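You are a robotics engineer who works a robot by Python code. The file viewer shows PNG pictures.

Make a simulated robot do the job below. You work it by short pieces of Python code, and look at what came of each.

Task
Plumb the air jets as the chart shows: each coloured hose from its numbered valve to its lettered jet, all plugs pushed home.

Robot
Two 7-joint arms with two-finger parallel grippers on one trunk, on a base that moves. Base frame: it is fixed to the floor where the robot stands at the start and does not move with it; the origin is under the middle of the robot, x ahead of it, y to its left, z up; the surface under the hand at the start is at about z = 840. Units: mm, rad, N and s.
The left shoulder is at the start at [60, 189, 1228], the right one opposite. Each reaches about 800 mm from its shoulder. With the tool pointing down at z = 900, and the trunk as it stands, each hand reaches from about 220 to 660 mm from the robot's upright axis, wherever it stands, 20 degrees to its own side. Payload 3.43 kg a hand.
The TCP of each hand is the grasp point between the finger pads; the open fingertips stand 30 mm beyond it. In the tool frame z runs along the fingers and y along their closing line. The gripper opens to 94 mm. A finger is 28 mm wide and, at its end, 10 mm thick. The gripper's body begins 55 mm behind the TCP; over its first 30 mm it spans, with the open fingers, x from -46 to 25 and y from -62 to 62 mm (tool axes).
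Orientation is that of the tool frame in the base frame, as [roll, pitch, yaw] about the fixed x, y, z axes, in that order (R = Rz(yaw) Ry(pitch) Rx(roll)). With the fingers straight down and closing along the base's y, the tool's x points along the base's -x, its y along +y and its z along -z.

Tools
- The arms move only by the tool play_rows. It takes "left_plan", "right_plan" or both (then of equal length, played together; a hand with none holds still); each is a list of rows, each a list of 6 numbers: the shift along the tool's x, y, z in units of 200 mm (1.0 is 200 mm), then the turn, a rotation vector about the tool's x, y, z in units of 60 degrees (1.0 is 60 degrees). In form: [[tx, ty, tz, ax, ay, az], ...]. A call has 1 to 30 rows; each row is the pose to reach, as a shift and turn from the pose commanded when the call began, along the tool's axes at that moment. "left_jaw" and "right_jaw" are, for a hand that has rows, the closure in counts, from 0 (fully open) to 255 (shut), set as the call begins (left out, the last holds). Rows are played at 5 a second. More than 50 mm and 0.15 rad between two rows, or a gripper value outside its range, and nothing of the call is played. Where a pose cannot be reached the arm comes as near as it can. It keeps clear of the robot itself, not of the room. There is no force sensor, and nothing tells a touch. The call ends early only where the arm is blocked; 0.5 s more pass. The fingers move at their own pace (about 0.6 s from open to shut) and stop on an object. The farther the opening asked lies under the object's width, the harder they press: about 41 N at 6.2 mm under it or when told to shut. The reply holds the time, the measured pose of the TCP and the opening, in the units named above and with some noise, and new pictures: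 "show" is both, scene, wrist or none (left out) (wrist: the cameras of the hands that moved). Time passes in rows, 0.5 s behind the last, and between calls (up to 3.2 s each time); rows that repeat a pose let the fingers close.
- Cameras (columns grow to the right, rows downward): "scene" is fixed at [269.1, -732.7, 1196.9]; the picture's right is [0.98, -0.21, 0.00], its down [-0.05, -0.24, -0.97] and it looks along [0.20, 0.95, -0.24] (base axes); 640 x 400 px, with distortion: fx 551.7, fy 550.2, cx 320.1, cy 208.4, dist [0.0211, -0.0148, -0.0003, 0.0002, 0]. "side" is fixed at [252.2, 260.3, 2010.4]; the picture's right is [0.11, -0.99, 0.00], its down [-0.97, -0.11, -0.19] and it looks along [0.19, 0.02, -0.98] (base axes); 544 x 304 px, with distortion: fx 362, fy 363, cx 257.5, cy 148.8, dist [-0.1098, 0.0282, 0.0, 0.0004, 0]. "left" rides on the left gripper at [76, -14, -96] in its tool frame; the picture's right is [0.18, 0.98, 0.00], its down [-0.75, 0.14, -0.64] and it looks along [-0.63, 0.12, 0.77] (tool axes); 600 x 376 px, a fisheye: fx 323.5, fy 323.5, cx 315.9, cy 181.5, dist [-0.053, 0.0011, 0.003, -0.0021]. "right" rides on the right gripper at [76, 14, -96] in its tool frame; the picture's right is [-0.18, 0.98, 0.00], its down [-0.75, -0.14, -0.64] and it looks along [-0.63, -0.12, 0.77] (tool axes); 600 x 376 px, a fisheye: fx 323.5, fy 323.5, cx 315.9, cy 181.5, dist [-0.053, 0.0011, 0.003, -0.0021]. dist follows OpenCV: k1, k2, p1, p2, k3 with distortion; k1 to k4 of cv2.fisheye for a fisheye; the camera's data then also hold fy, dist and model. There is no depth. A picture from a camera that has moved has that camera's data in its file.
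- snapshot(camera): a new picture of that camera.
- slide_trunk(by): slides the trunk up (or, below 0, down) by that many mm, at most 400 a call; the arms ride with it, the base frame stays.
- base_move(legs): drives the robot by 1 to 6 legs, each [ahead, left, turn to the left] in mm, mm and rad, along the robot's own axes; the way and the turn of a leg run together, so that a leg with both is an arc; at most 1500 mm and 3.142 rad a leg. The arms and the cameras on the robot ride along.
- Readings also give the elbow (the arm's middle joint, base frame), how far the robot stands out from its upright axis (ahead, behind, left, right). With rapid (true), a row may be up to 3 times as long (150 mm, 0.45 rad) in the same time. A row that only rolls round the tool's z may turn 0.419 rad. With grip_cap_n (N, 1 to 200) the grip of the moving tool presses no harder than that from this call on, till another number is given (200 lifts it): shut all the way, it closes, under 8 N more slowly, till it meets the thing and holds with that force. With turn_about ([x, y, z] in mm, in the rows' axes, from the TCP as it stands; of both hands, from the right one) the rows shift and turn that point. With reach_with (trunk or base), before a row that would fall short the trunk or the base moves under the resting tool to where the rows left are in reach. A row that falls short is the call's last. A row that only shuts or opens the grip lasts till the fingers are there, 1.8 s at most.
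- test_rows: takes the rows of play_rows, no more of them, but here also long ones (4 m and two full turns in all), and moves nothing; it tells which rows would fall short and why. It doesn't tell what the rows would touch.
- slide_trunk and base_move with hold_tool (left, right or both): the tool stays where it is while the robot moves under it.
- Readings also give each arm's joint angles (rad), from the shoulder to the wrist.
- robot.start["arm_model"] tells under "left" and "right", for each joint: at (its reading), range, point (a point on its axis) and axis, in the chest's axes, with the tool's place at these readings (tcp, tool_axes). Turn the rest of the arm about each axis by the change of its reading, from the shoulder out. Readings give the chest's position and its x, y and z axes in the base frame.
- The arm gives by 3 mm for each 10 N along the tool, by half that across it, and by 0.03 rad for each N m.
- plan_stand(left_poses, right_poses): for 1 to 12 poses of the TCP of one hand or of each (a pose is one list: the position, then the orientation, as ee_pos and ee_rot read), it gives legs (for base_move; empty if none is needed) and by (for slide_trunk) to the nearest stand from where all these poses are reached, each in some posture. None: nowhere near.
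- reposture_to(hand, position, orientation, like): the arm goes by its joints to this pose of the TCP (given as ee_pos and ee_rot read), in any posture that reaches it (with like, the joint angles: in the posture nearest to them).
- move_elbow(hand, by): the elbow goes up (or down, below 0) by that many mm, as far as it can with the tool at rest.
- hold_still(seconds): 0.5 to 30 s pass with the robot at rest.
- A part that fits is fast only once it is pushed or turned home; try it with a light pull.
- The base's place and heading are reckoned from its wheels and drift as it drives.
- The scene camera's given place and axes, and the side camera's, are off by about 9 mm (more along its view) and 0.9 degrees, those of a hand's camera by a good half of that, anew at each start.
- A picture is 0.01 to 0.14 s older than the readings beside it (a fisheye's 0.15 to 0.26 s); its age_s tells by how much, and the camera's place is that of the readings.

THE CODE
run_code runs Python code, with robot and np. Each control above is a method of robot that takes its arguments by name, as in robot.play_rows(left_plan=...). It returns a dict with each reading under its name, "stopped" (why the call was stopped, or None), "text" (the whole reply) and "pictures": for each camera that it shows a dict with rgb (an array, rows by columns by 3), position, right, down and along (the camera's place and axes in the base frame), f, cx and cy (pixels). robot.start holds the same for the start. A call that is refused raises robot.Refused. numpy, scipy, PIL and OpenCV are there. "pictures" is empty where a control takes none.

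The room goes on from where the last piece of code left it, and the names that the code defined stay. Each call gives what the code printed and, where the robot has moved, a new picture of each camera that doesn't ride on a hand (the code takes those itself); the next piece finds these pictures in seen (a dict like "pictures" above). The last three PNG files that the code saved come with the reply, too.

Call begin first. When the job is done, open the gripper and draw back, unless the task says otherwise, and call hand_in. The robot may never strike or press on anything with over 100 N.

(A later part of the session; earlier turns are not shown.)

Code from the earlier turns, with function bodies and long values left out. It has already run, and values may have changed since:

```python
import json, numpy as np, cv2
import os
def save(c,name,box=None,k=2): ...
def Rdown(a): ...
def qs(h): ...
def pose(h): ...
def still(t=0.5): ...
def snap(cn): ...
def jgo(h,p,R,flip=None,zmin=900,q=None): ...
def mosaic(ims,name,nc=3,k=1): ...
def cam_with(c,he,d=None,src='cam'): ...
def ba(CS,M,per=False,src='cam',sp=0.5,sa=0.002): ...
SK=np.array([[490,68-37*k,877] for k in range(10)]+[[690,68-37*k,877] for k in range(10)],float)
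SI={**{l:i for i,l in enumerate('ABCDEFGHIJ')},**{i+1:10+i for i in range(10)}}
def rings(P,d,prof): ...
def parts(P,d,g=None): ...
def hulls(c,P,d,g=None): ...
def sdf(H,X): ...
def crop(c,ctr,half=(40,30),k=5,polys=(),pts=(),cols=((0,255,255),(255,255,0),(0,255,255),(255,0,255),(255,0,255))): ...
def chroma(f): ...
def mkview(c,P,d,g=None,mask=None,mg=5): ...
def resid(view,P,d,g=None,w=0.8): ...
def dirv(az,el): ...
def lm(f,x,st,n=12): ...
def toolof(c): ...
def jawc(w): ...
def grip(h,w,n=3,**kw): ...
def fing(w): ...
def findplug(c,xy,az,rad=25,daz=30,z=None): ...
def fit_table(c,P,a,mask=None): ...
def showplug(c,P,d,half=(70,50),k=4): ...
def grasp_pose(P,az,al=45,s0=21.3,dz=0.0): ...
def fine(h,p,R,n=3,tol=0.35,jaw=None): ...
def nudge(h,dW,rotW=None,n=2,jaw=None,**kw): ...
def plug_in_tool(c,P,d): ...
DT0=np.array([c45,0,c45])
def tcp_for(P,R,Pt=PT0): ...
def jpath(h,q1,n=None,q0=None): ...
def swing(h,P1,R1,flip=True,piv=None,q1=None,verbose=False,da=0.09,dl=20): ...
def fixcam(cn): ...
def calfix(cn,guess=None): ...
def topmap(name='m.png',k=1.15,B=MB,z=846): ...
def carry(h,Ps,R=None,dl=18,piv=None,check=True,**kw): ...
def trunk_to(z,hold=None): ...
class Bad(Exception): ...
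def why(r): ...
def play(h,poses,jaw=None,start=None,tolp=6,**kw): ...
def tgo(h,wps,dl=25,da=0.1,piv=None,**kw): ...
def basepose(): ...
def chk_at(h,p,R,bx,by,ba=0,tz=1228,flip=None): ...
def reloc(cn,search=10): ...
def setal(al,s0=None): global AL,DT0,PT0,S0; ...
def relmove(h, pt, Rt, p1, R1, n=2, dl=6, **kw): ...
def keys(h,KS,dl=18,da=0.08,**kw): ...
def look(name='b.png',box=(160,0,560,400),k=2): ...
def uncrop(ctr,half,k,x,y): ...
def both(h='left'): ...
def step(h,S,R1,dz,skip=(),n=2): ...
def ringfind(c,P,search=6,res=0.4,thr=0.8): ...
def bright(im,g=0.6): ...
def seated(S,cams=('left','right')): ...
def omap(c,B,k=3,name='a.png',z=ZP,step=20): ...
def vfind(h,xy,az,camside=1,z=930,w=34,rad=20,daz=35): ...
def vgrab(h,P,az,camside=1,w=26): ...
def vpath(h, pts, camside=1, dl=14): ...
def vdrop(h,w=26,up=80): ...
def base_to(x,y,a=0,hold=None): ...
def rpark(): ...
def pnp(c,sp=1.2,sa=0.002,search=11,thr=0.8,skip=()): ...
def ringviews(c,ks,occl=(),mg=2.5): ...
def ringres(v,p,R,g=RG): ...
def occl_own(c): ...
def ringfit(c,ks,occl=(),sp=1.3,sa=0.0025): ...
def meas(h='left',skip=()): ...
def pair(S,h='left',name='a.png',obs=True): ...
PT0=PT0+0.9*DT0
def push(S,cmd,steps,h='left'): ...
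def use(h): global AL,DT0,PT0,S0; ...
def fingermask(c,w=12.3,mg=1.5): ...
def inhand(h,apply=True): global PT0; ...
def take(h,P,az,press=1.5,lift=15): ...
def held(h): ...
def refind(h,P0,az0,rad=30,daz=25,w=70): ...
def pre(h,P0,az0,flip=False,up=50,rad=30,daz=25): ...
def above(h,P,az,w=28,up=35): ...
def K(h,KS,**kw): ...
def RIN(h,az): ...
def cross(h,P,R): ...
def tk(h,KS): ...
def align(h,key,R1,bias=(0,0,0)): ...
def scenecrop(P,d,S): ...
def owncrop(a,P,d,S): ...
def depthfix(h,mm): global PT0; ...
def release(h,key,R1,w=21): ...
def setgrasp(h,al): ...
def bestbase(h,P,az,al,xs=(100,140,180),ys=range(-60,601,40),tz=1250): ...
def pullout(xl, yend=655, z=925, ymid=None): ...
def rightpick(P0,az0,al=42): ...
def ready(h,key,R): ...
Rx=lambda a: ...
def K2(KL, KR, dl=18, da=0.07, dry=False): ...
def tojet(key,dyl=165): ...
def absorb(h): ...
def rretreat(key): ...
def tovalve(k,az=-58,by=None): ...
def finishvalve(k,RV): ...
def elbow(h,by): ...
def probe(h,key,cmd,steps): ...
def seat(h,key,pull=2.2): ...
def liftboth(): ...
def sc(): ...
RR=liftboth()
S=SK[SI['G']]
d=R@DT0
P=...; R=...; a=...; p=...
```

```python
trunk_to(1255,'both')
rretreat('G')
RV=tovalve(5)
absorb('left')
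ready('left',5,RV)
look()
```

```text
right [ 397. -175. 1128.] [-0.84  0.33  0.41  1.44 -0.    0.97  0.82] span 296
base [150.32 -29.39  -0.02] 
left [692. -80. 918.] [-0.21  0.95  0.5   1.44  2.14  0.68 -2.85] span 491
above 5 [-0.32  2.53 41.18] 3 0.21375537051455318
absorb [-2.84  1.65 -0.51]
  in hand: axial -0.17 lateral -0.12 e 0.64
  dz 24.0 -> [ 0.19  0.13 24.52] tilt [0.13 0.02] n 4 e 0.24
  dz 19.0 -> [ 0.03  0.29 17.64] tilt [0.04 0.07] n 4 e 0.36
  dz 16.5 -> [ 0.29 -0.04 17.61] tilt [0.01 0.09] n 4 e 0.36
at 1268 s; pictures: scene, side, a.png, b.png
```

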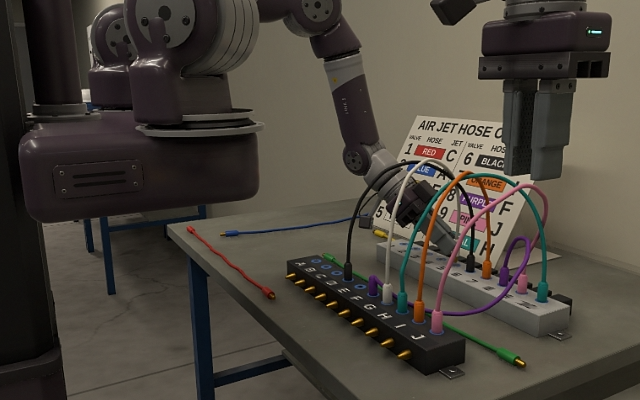

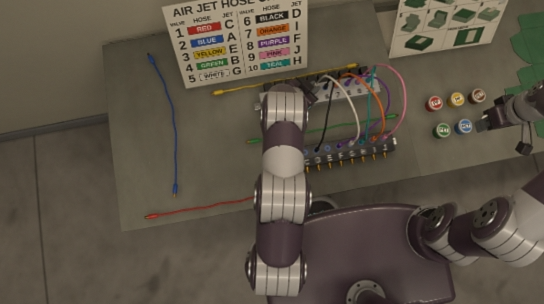

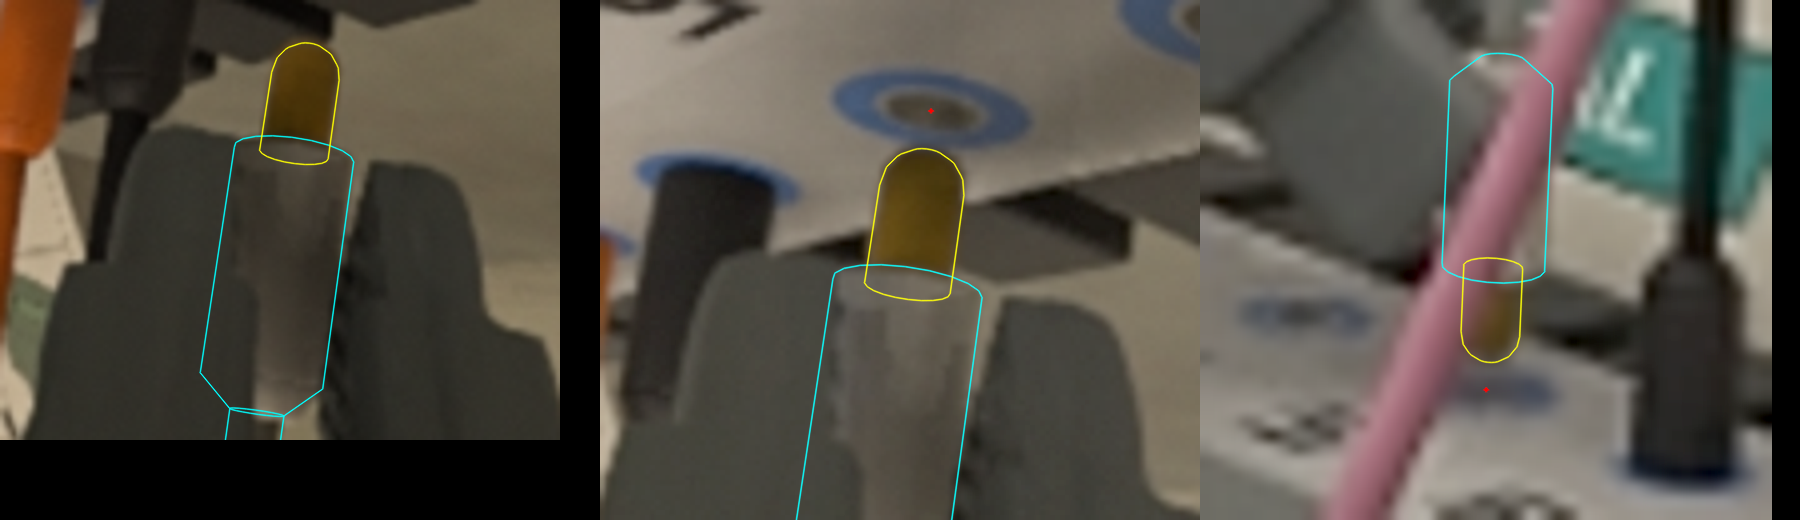

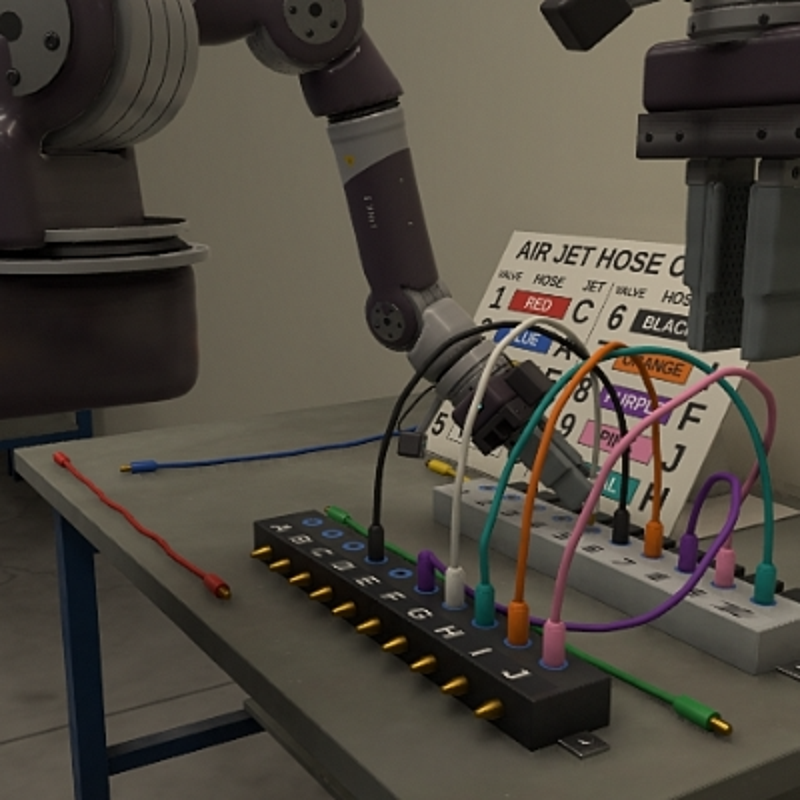

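```python
finishvalve(5,RV)
```

```text
11.5:[0.6, -0.8, 11.4] 8.5:[0.4, -0.5, 10.0] 6.0:[0.3, -0.4, 8.0] 2.0:[0.4, -0.4, 5.0] -2.0:[0.5, -0.4, 1.8] -5.0:[0.5, -0.4, 0.3] -7.5:[0.5, -0.4, -0.4] -9.5:[0.5, -0.3, -0.4] 0.0:[0.5, -0.4, -0.4] 2.2:[0.5, -0.4, -0.3] -7.5:[0.4, -0.4, -0.3] -1.5:[0.5, -0.4, -0.4]
  seated at -0.39, in pull -0.33, end -0.39 HOLDS
at 1285 s; pictures: scene, side, a.png
```

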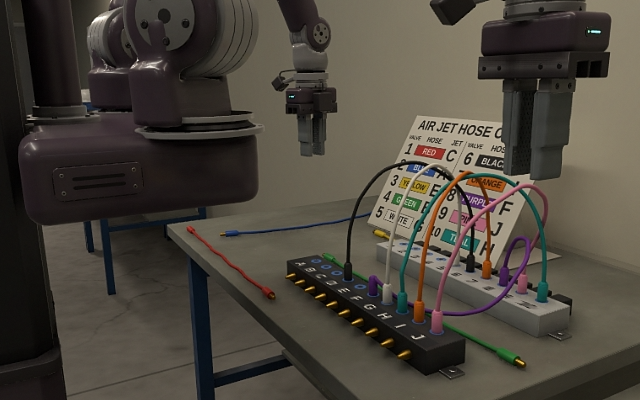

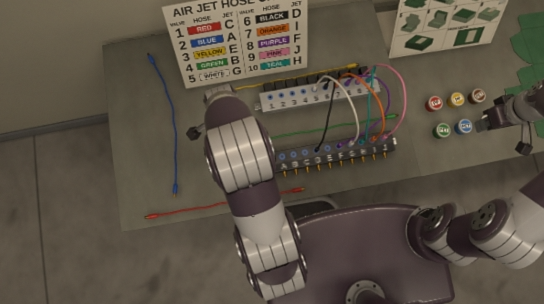

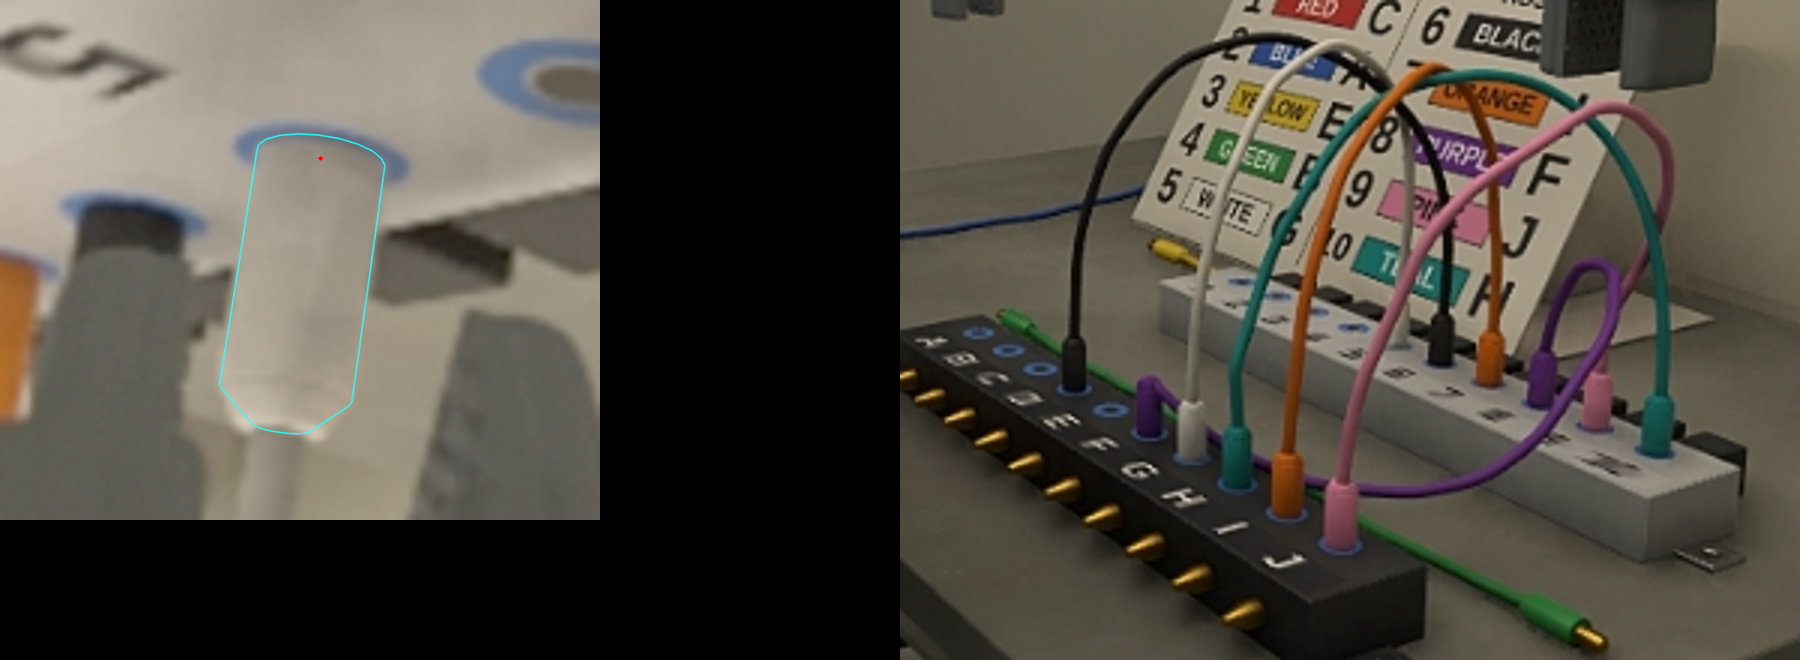

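```python
base_to(120,-40)
P,az=vfind('left',(562,158),90,1,z=935,w=60)
print(qs('left'))
```

```text
base [121.48 -37.23  -0.02] 
found 7.0 [562.63 158.25 848.  ] 89.549734211332 0.7654681939310333
[ 0.07  0.85  0.33  1.73  0.02  0.24 -1.64]
at 1290 s; pictures: scene, side, a.png
```

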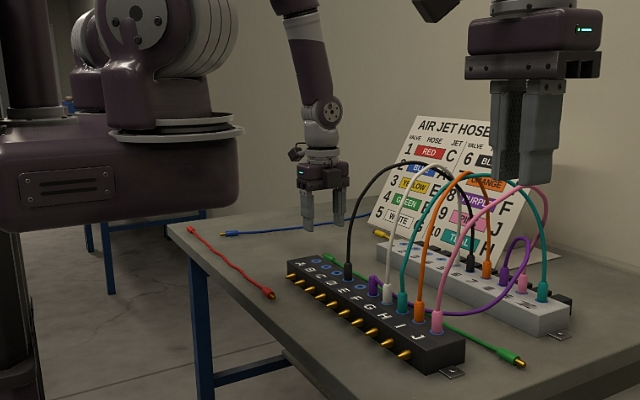

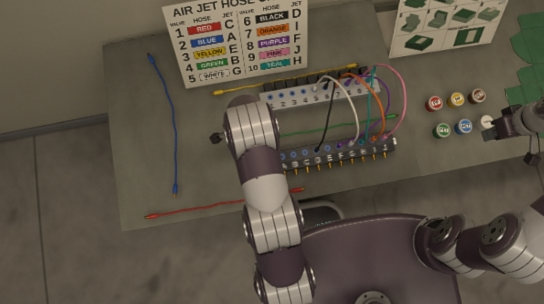

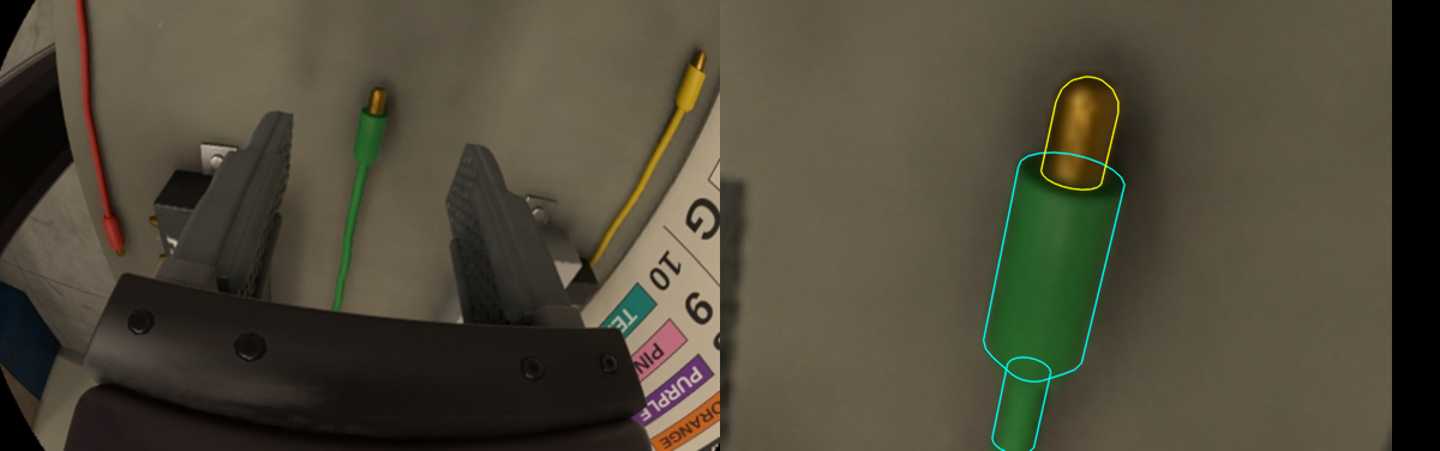

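```python
vgrab('left',P,az,1,26)
vpath('left',[(563,150,4,90),(565,285,4,90),(565,288,0.3,90)],1,dl=10)
vdrop('left',26,80)
look('b.png',(280,200,560,380),4)
```

```text
opening 12.3
at 1300 s; pictures: scene, side, b.png
```

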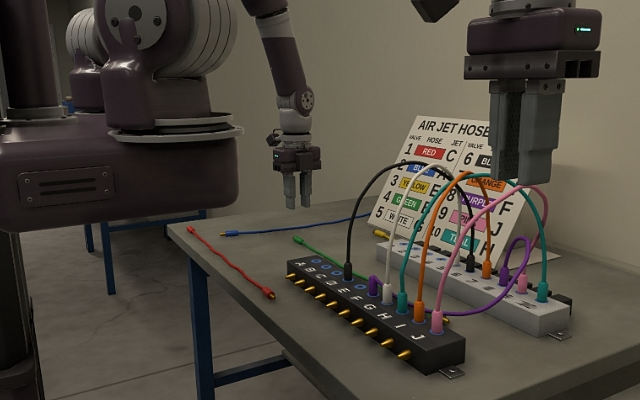

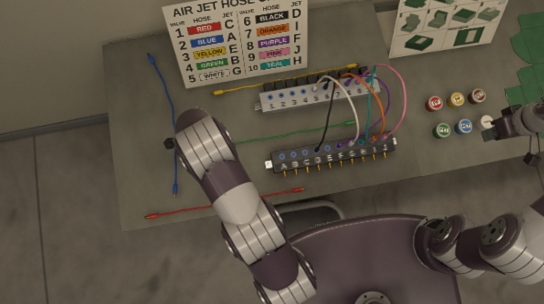

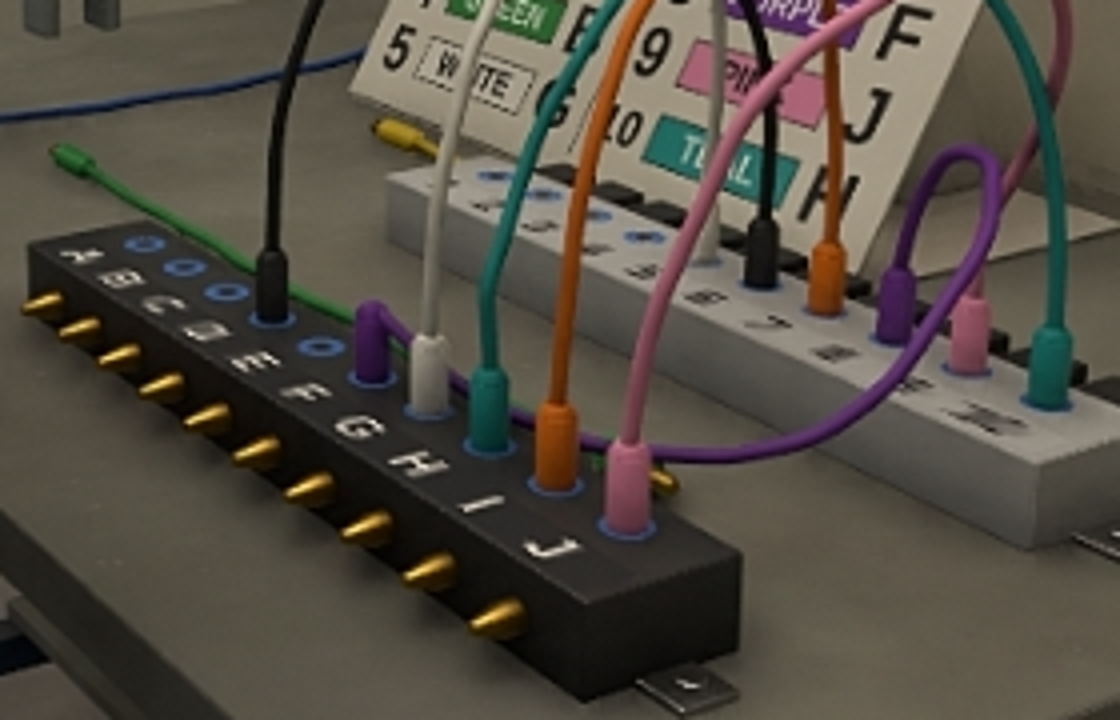

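```python
setgrasp('left',42)
print(bestbase('left',(565,302),90,42))
base_to(178,50)
P,az=pre('left',(565,302),90);os.replace('a.png','f.png')
if np.linalg.norm(P[:2]-[565,302])<14:
    above('left',P,az);take('left',P,az)
```

```text
[(0.24, 180, 20), (0.23, 180, -20), (0.23, 180, -60), (0.22, 140, -60), (0.21, 180, 100), (0.21, 180, 60)]
base [174.62  50.28   0.  ] 
Traceback (most recent call last):
  File "code150", line 4, in <module>
    P,az=pre('left',(565,302),90);os.replace('a.png','f.png')
         ~~~^^^^^^^^^^^^^^^^^^^^^
  File "code81", line 9, in pre
    jgo(h,pg+[0,0,up],Rg,flip,zmin=880);return refind(h,P0,az0,rad,daz)
    ~~~^^^^^^^^^^^^^^^^^^^^^^^^^^^^^^^^
  File "code12", line 21, in jgo
    if lo[2]<zmin: raise RuntimeError('low sweep %s %s'%(lo,hi))
                   ^^^^^^^^^^^^^^^^^^^^^^^^^^^^^^^^^^^^^^^^^^^^^
RuntimeError: low sweep [490.4  199.82 878.46] [ 677.7   500.57 1102.81]
at 1304 s; pictures: scene, side
```

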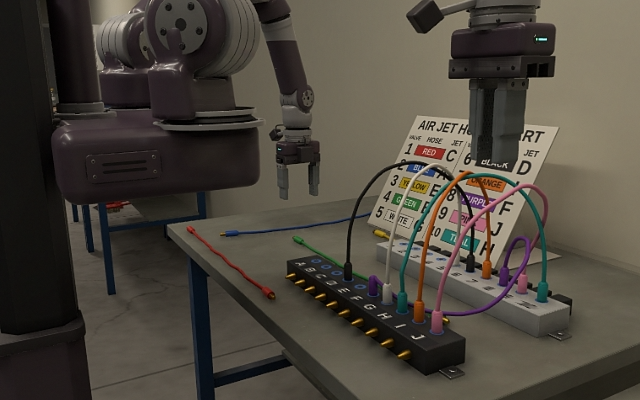

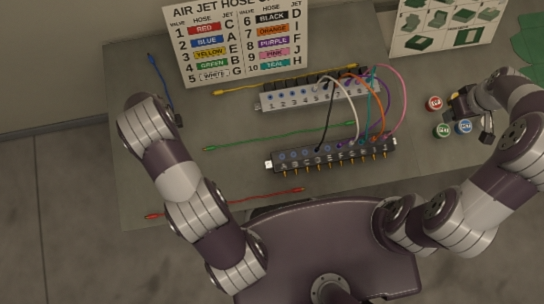

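```python
print(pose('left')[0],pose('right')[0])
jgo('left',(565,300,1020),Rdown(90),flip=False,zmin=900)
P,az=pre('left',(565,302),90);os.replace('a.png','f.png')
if np.linalg.norm(P[:2]-[565,302])<14:
    above('left',P,az);take('left',P,az)
```

```text
[614.91 386.1  953.38] [ 472.87 -362.37 1146.58]
found 4.5 [563.18 302.33 848.  ] 89.7296185517716 0.8800686483192672 [-0.31  1.02  0.28  1.8  -1.22  0.74 -0.05]
  at [563.84 301.66 848.  ] 89.9 0.94 tool err [-1.53  0.43 15.33]
  at [563.23 301.81 848.  ] 90.0 1.02 tool err [0.33 0.61 3.21]
  before closing: err [ 0.51  0.39 -1.3 ] [-0.31  1.18  0.3   1.66 -1.27  0.74  0.01]
  opening 12.5
  in hand: axial 0.57 lateral 0.66 e 1.17
at 1314 s; pictures: scene, side, f.png, a.png
```

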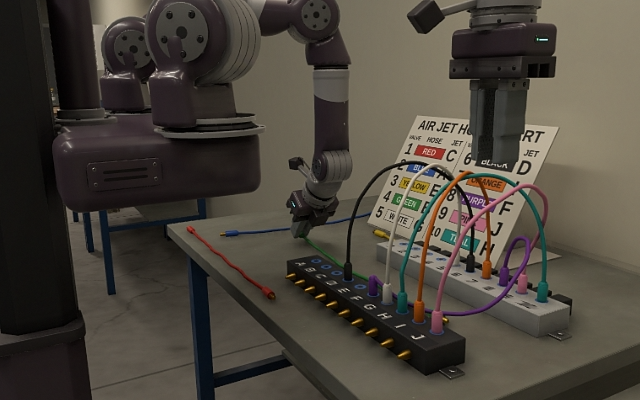

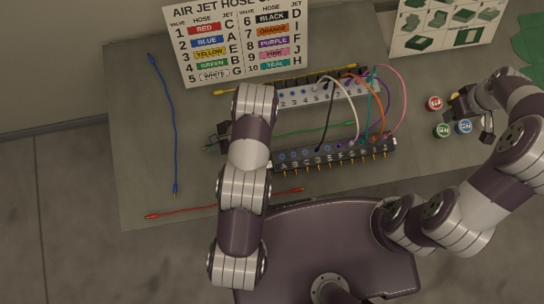

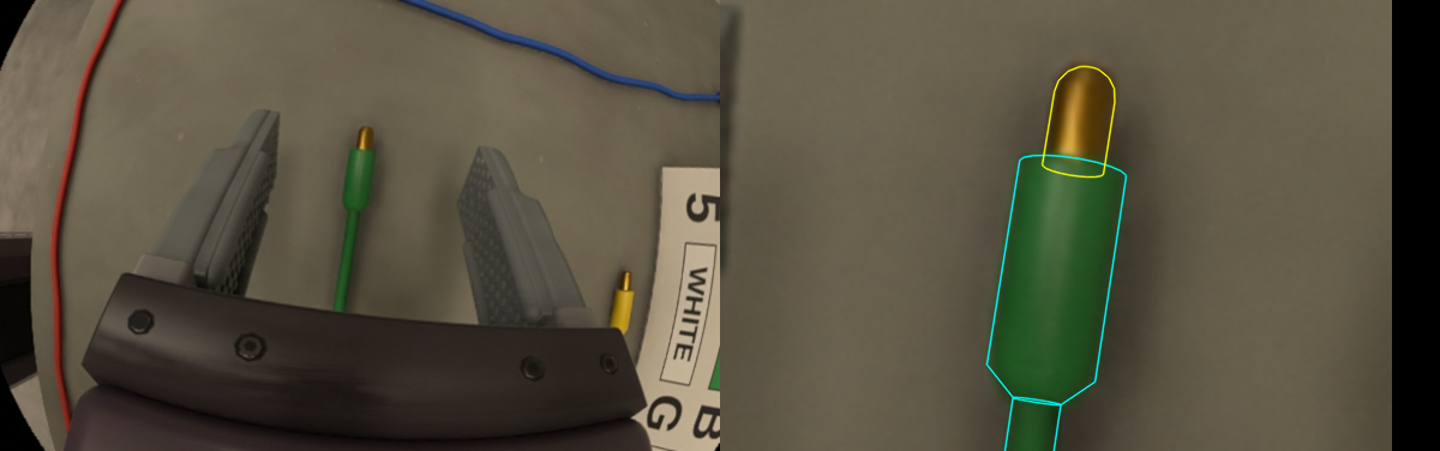

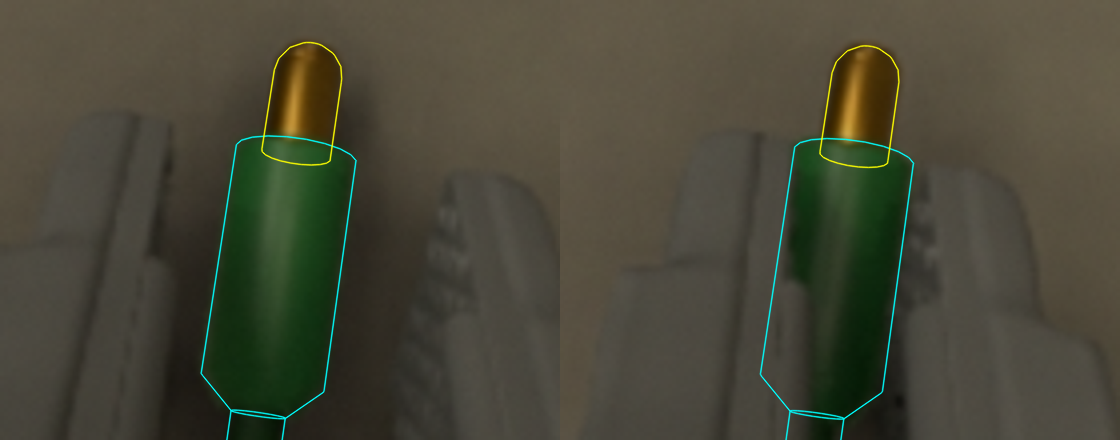

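```python
pullout(548)
topmap()
```

```text
left [587. 326. 925.] [ 0.22  0.98 -0.18  2.14  0.    0.21 -1.8 ] span 722
base [141.9  328.38   0.  ] 
base [135.15 498.38  -0.  ] 
left [548. 655. 924.] [ 0.26  0.97  0.04  1.99  1.13  0.61 -2.89] span 610
at 1328 s; pictures: scene, side, m.png
```

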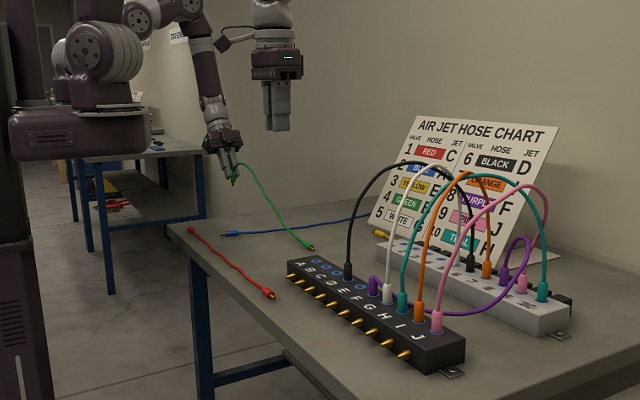

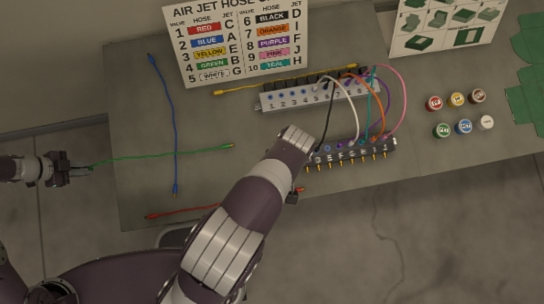

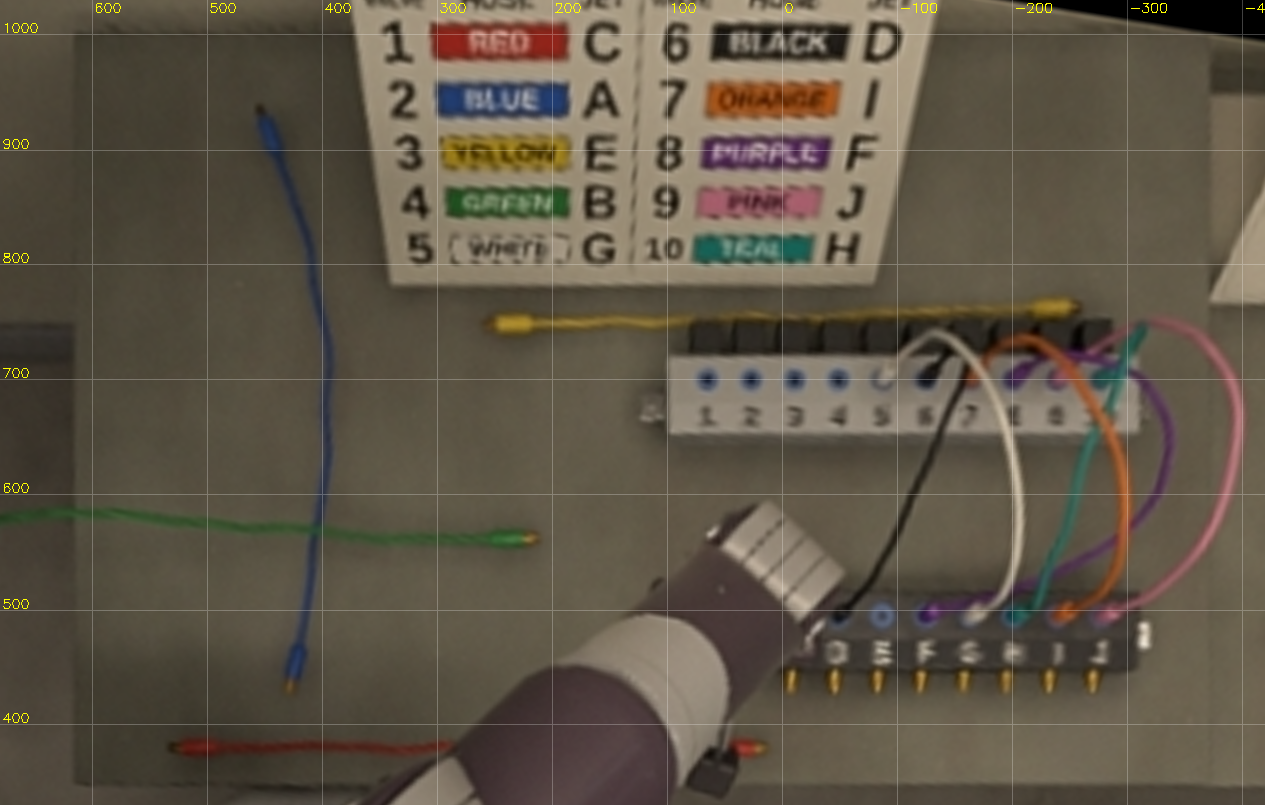

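```python
rightpick((562,224),-89)
RR=liftboth()
look(box=(0,0,400,400))
```

```text
found 4.8 [561.13 226.28 848.  ] -88.55776812485364 0.8749065151933815 [-0.23  1.07  0.38  1.56 -1.22  0.77 -0.19]
  at [561.19 225.7  848.  ] -88.6 0.96 tool err [-0.82  1.1  14.61]
  at [561.33 225.97 848.  ] -88.5 0.99 tool err [0.18 0.1  4.49]
  before closing: err [-0.76  0.38 -0.16] [-0.23  1.23  0.39  1.42 -1.26  0.76 -0.14]
  opening 12.3
  in hand: axial 1.70 lateral 0.08 e 1.14
right [591. 300. 999.] [ 0.    0.77  0.04  1.9   0.01  0.43 -1.41] span 365
left [ 619.  588. 1039.] [ 0.09  0.79  0.05  1.81  0.98  0.76 -2.4 ] span 292
right [ 569.  300. 1112.] [ 0.02  0.6   0.01  1.98 -0.    0.54 -0.19] span 301
left [ 693.  510. 1134.] [-0.06  0.82 -0.01  1.71  1.24  0.7  -2.19] span 244
left [ 705.  786. 1135.] [ 0.5   0.86  0.02  1.59  1.1   0.85 -2.22]
right [ 563.  630. 1134.] [-1.03  0.38  0.69  1.59 -1.62  0.69  2.48]
at 1357 s; pictures: scene, side, f.png, a.png, b.png
```

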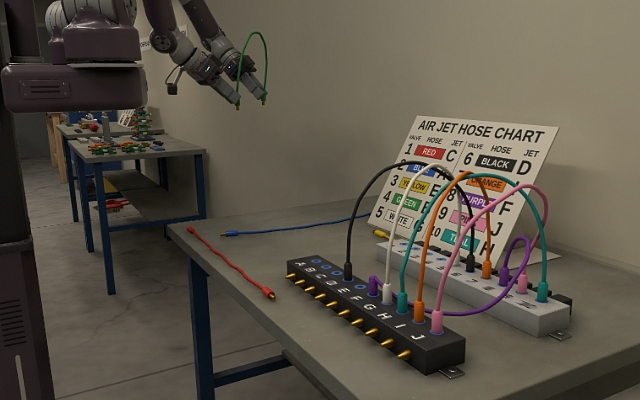

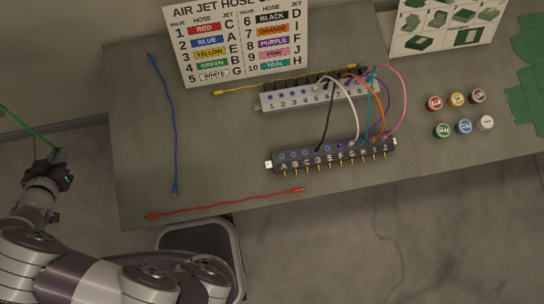

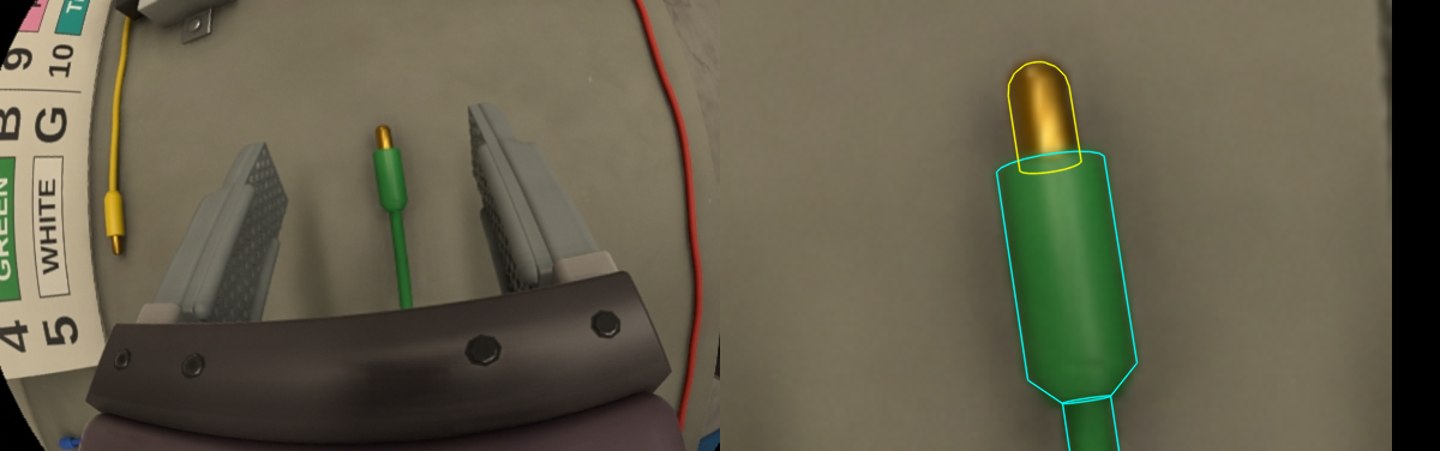

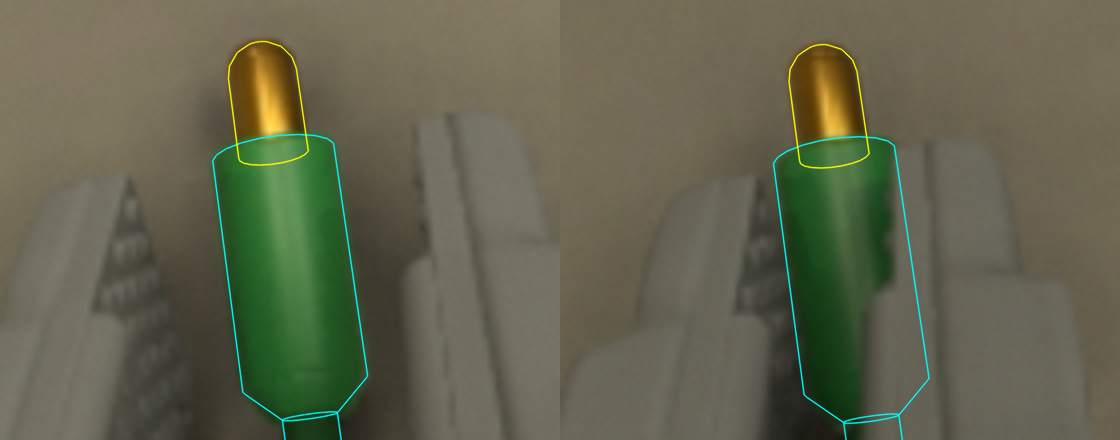

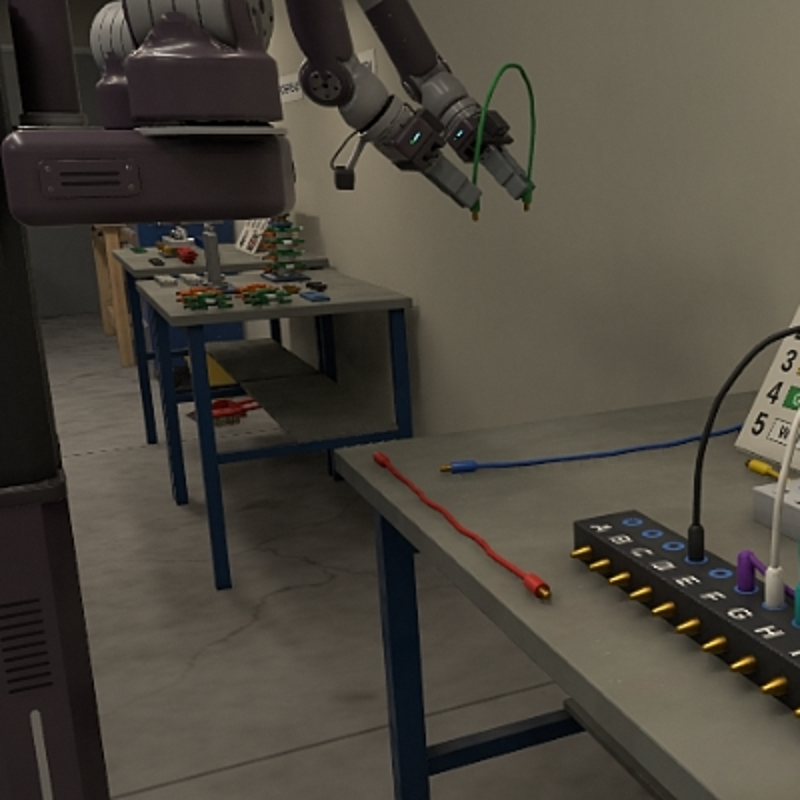

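```python
def tojet(key,x=482):
    S=SK[SI[key]];RR=RIN('right',0);bx,by,_=basepose()
    base_to(62,by+S[1]-held('right')[1]-8)
    K('right',[((x,S[1],1130),RR)])
    trunk_to(1250)
    K('right',[((x,S[1],960),RR),((x,S[1],928),RR)],dl=14);still(.5)
    use('right');a,p,R,P=meas('right');print('above',key,P-S,a['n'],a.get('e'))
    if np.hypot(*(P-[x,S[1],0])[:2])>13 or a['n']<3: save(a,'a.png');raise Bad('far off')
    absorb('right');K('right',[(S+[0,0,40],RR)],dl=8);still(.5)
tojet('B')
ready('right','B',RR)
```

```text
base [  66.24 -106.95    0.01] 
right [ 482.   30. 1129.] [-1.06  0.38  0.7   1.59 -1.6   0.71  2.5 ] span 218
right [483.  32. 928.] [-1.07  0.67  0.85  1.33 -1.79  0.74  2.75] span 247
above B [-4.44  0.38 51.49] 4 0.2667015585441061
absorb [ 3.59 -0.41  2.68]
right [491.  30. 918.] [-1.06  0.7   0.86  1.3  -1.8   0.74  2.76] span 250
  in hand: axial -0.20 lateral 0.51 e 0.91
  dz 24.0 -> [-0.38 -0.12 24.11] tilt [-0.39  0.2 ] n 4 e 0.31
  dz 19.0 -> [ 0.51  0.27 19.18] tilt [-0.18  0.15] n 4 e 0.33
  dz 16.5 -> [-0.09 -0.44 16.3 ] tilt [ 0.11 -0.13] n 4 e 0.35
at 1373 s; pictures: scene, side, a.png
```

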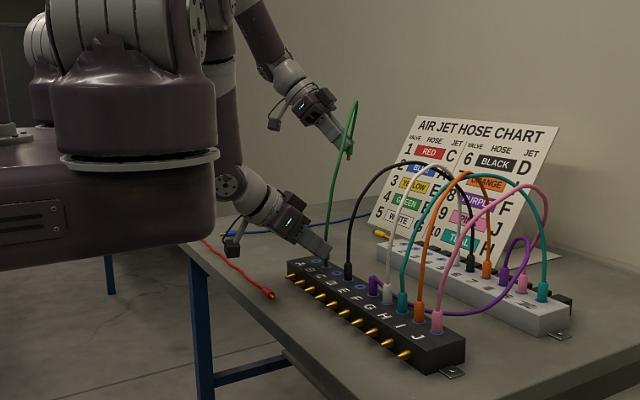

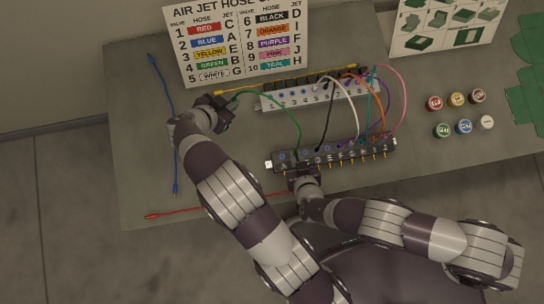

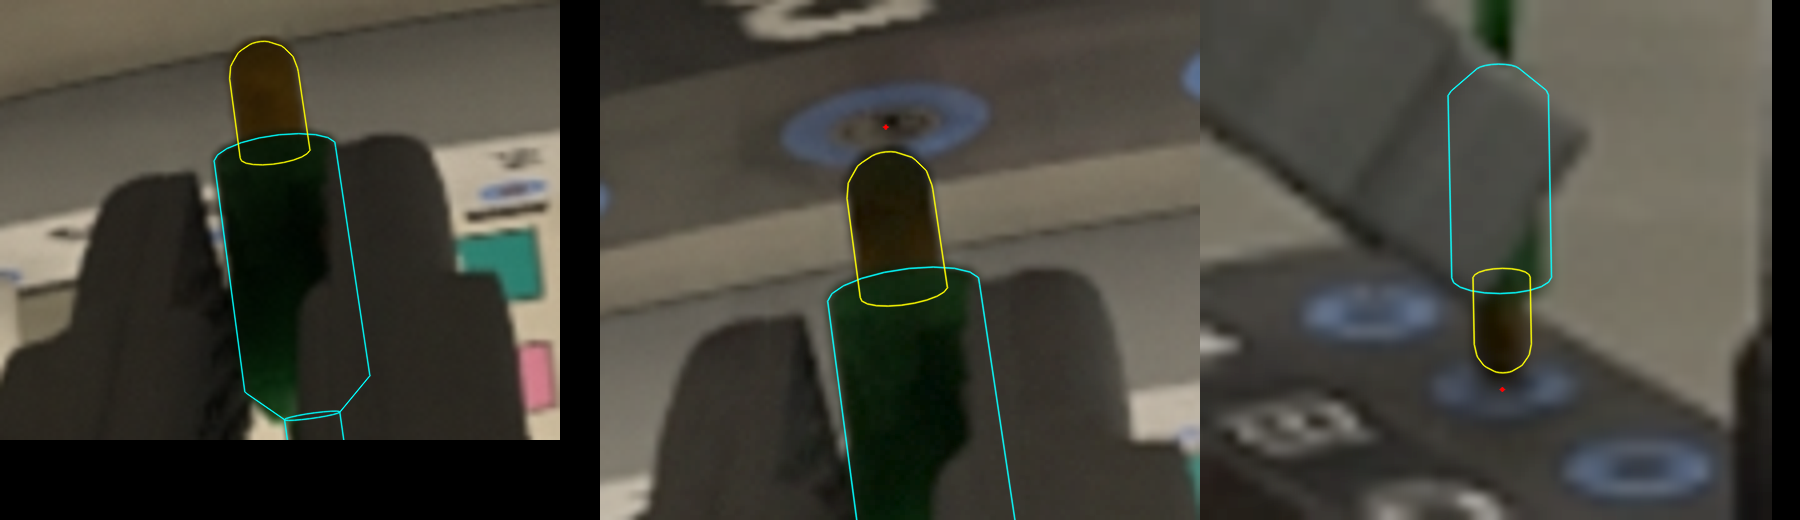

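```python
if seat('right','B'):
    im=release('right','B',RR,21);mosaic([im,bright(crop(snap('scene'),(350,255),(80,60),5),.8)],'a.png',2)
```

```text
11.5:[0.3, -0.3, 12.2] 8.5:[0.0, 0.1, 9.9] 6.0:[-0.1, 0.0, 6.8] 2.0:[-0.3, 0.1, 5.3] -2.0:[-0.3, 0.0, 2.0] -5.0:[-0.3, 0.1, 0.2] -7.5:[-0.2, 0.2, 0.2] 0.0:[-0.0, 0.2, 0.1] 2.2:[0.0, 0.2, 0.1] -7.5:[-0.0, 0.2, 0.1] -1.5:[0.0, 0.2, 0.1]
  seated at 0.18, in pull 0.09, end 0.06 HOLDS
at 1388 s; pictures: scene, side, a.png
```

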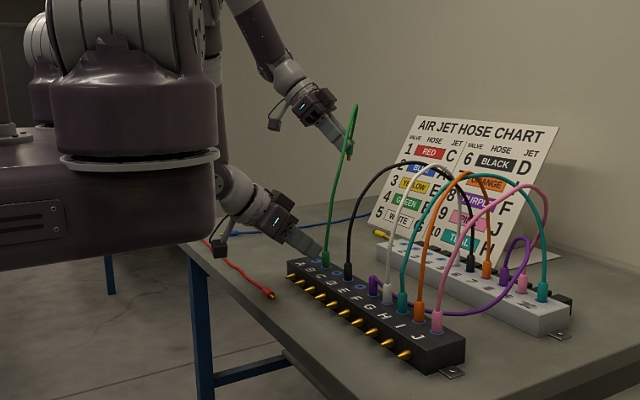

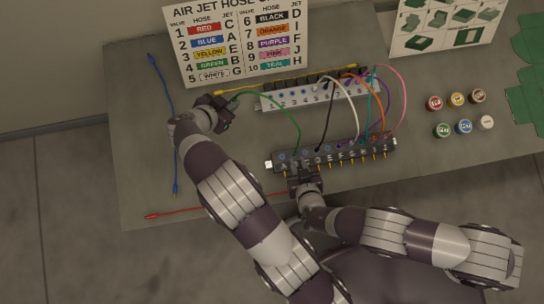

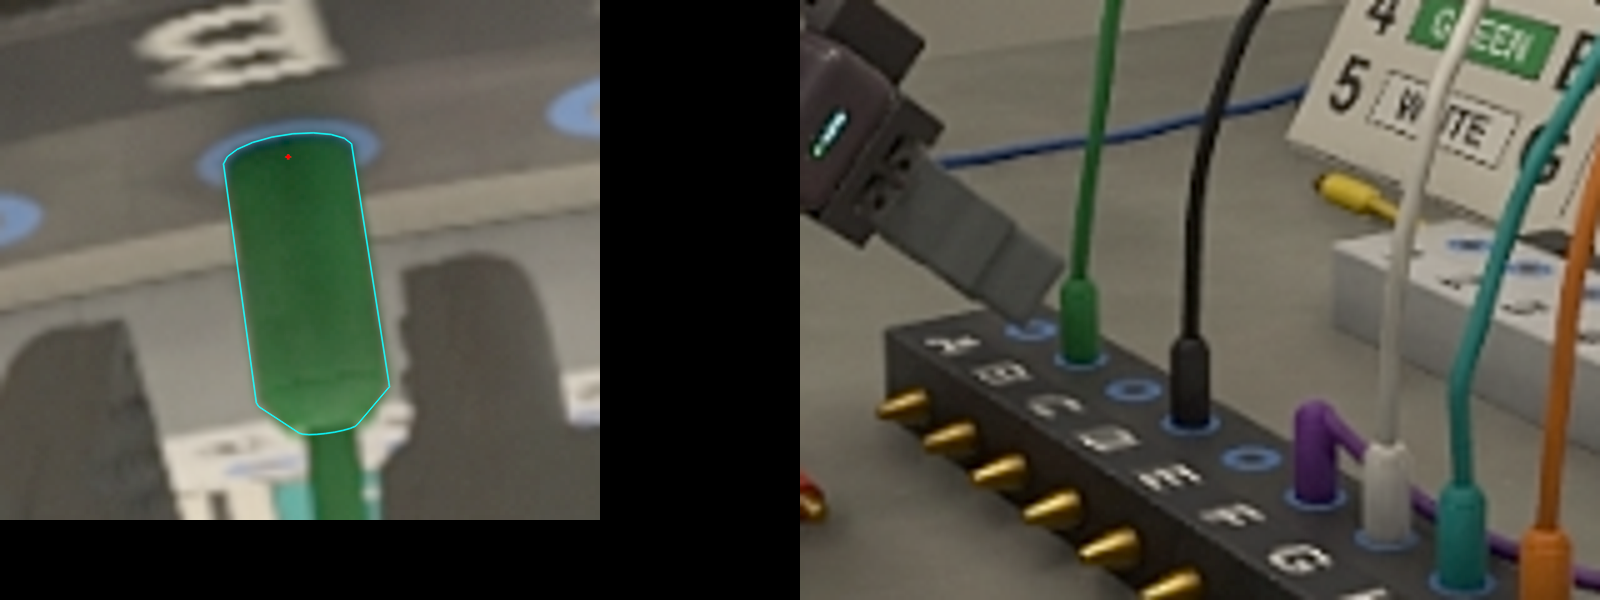

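```python
trunk_to(1255,'both')
rretreat('B')
RV=tovalve(4)
absorb('left')
ready('left',4,RV)
look()
```

```text
right [ 397.   14. 1129.] [-0.83  0.48 -0.    1.75  0.01  0.91  0.84] span 304
base [150.95  14.28   0.01] 
left [690. -45. 916.] [-0.25  0.92  0.49  1.44  2.13  0.65 -2.81] span 485
above 4 [-0.73  0.87 40.68] 3 0.21375445356504458
absorb [-0.23  1.71 -1.04]
  in hand: axial -0.30 lateral -0.40 e 0.95
  dz 24.0 -> [ 0.95 -0.08 25.61] tilt [ 0.2  -0.08] n 4 e 0.24
  dz 19.0 -> [-0.63 -0.35 18.21] tilt [-0.42  0.26] n 4 e 0.35
  dz 16.5 -> [ 0.79  0.9  17.51] tilt [-0.03  0.11] n 4 e 0.36
  dz 16.5 -> [-0.01  0.43 15.95] tilt [ 0.36 -0.05] n 4 e 0.37
at 1414 s; pictures: scene, side, a.png, b.png
```

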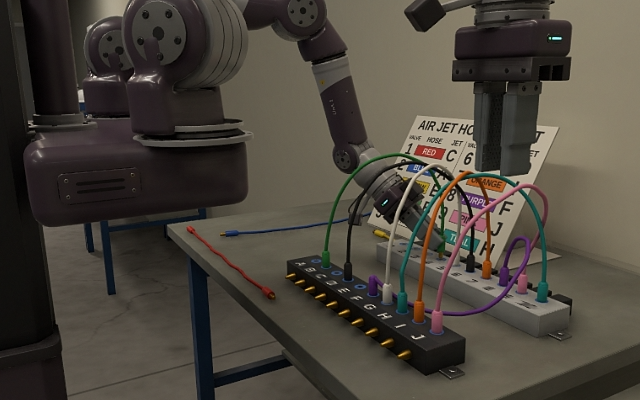

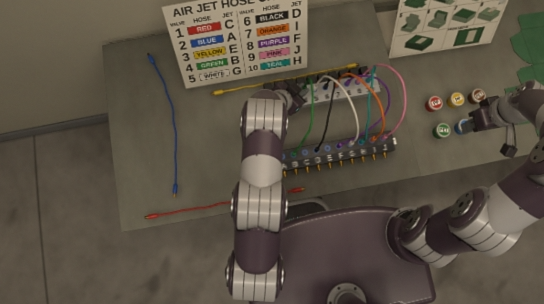

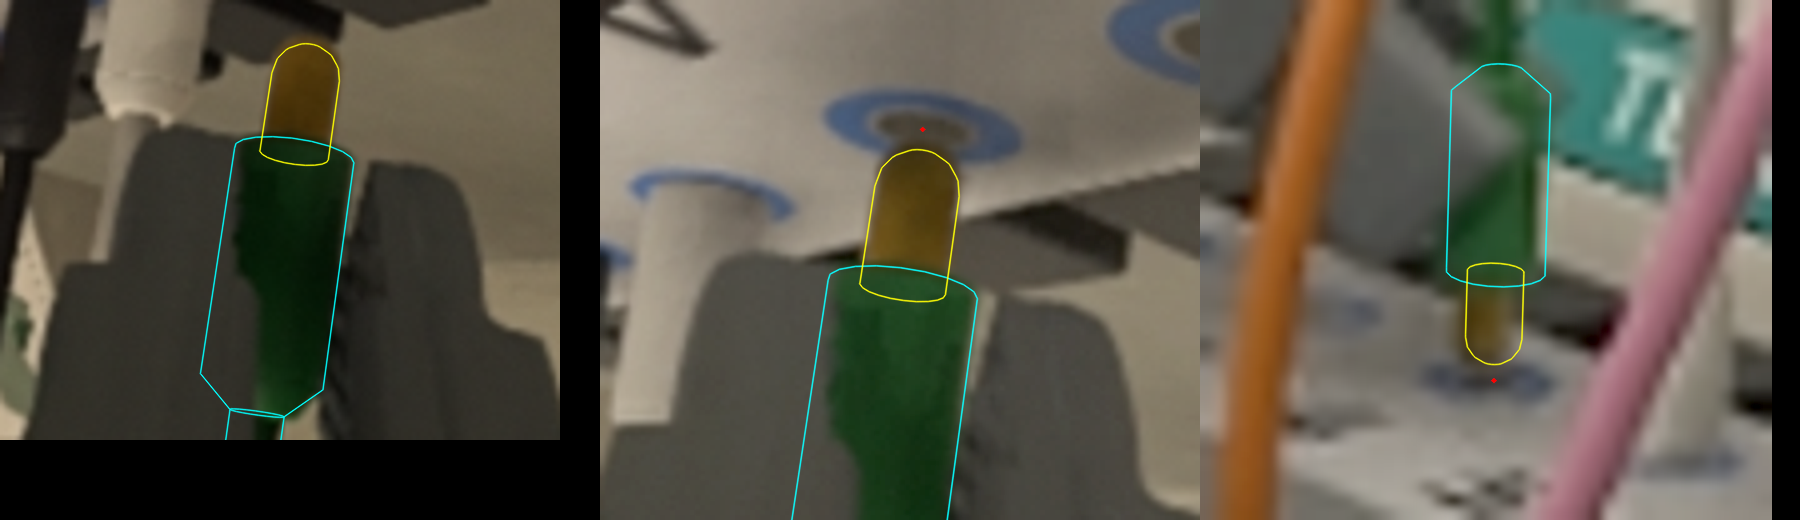

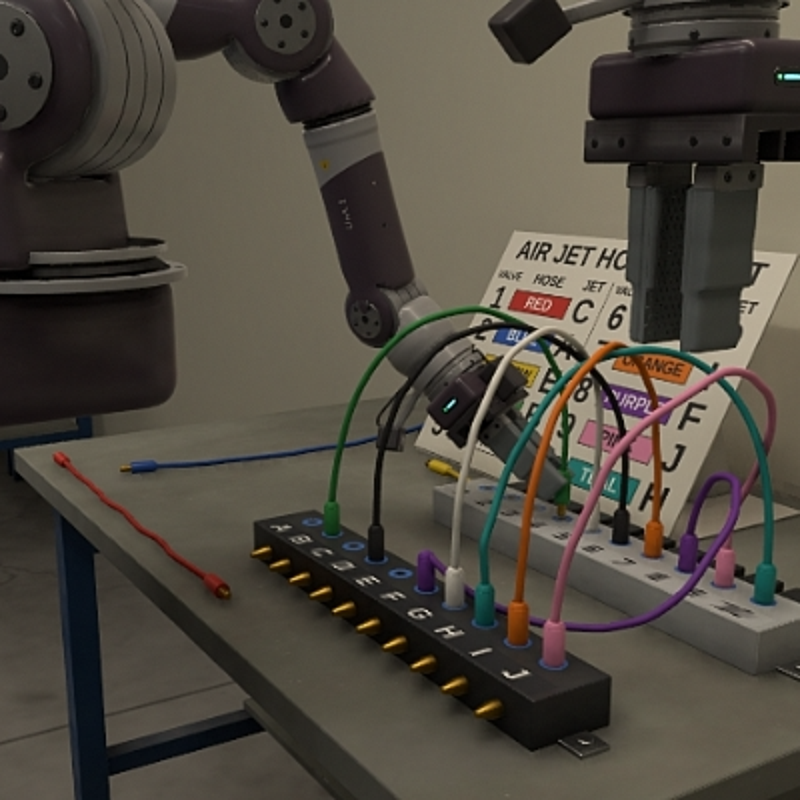

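```python
finishvalve(4,RV)
```

```text
11.5:[-0.4, 0.4, 12.5] 8.5:[0.3, -0.2, 10.3] 6.0:[0.3, -0.2, 8.2] 2.0:[0.3, -0.2, 5.6] -2.0:[0.4, -0.2, 4.3] -5.0:[0.4, -0.2, -0.0] -7.5:[0.4, -0.2, -0.1] 0.0:[0.5, -0.3, -0.1] 2.2:[0.5, -0.3, -0.1] -7.5:[0.4, -0.3, -0.1] -1.5:[0.6, -0.4, -0.2]
  seated at -0.12, in pull -0.12, end -0.18 HOLDS
at 1429 s; pictures: scene, side, a.png
```

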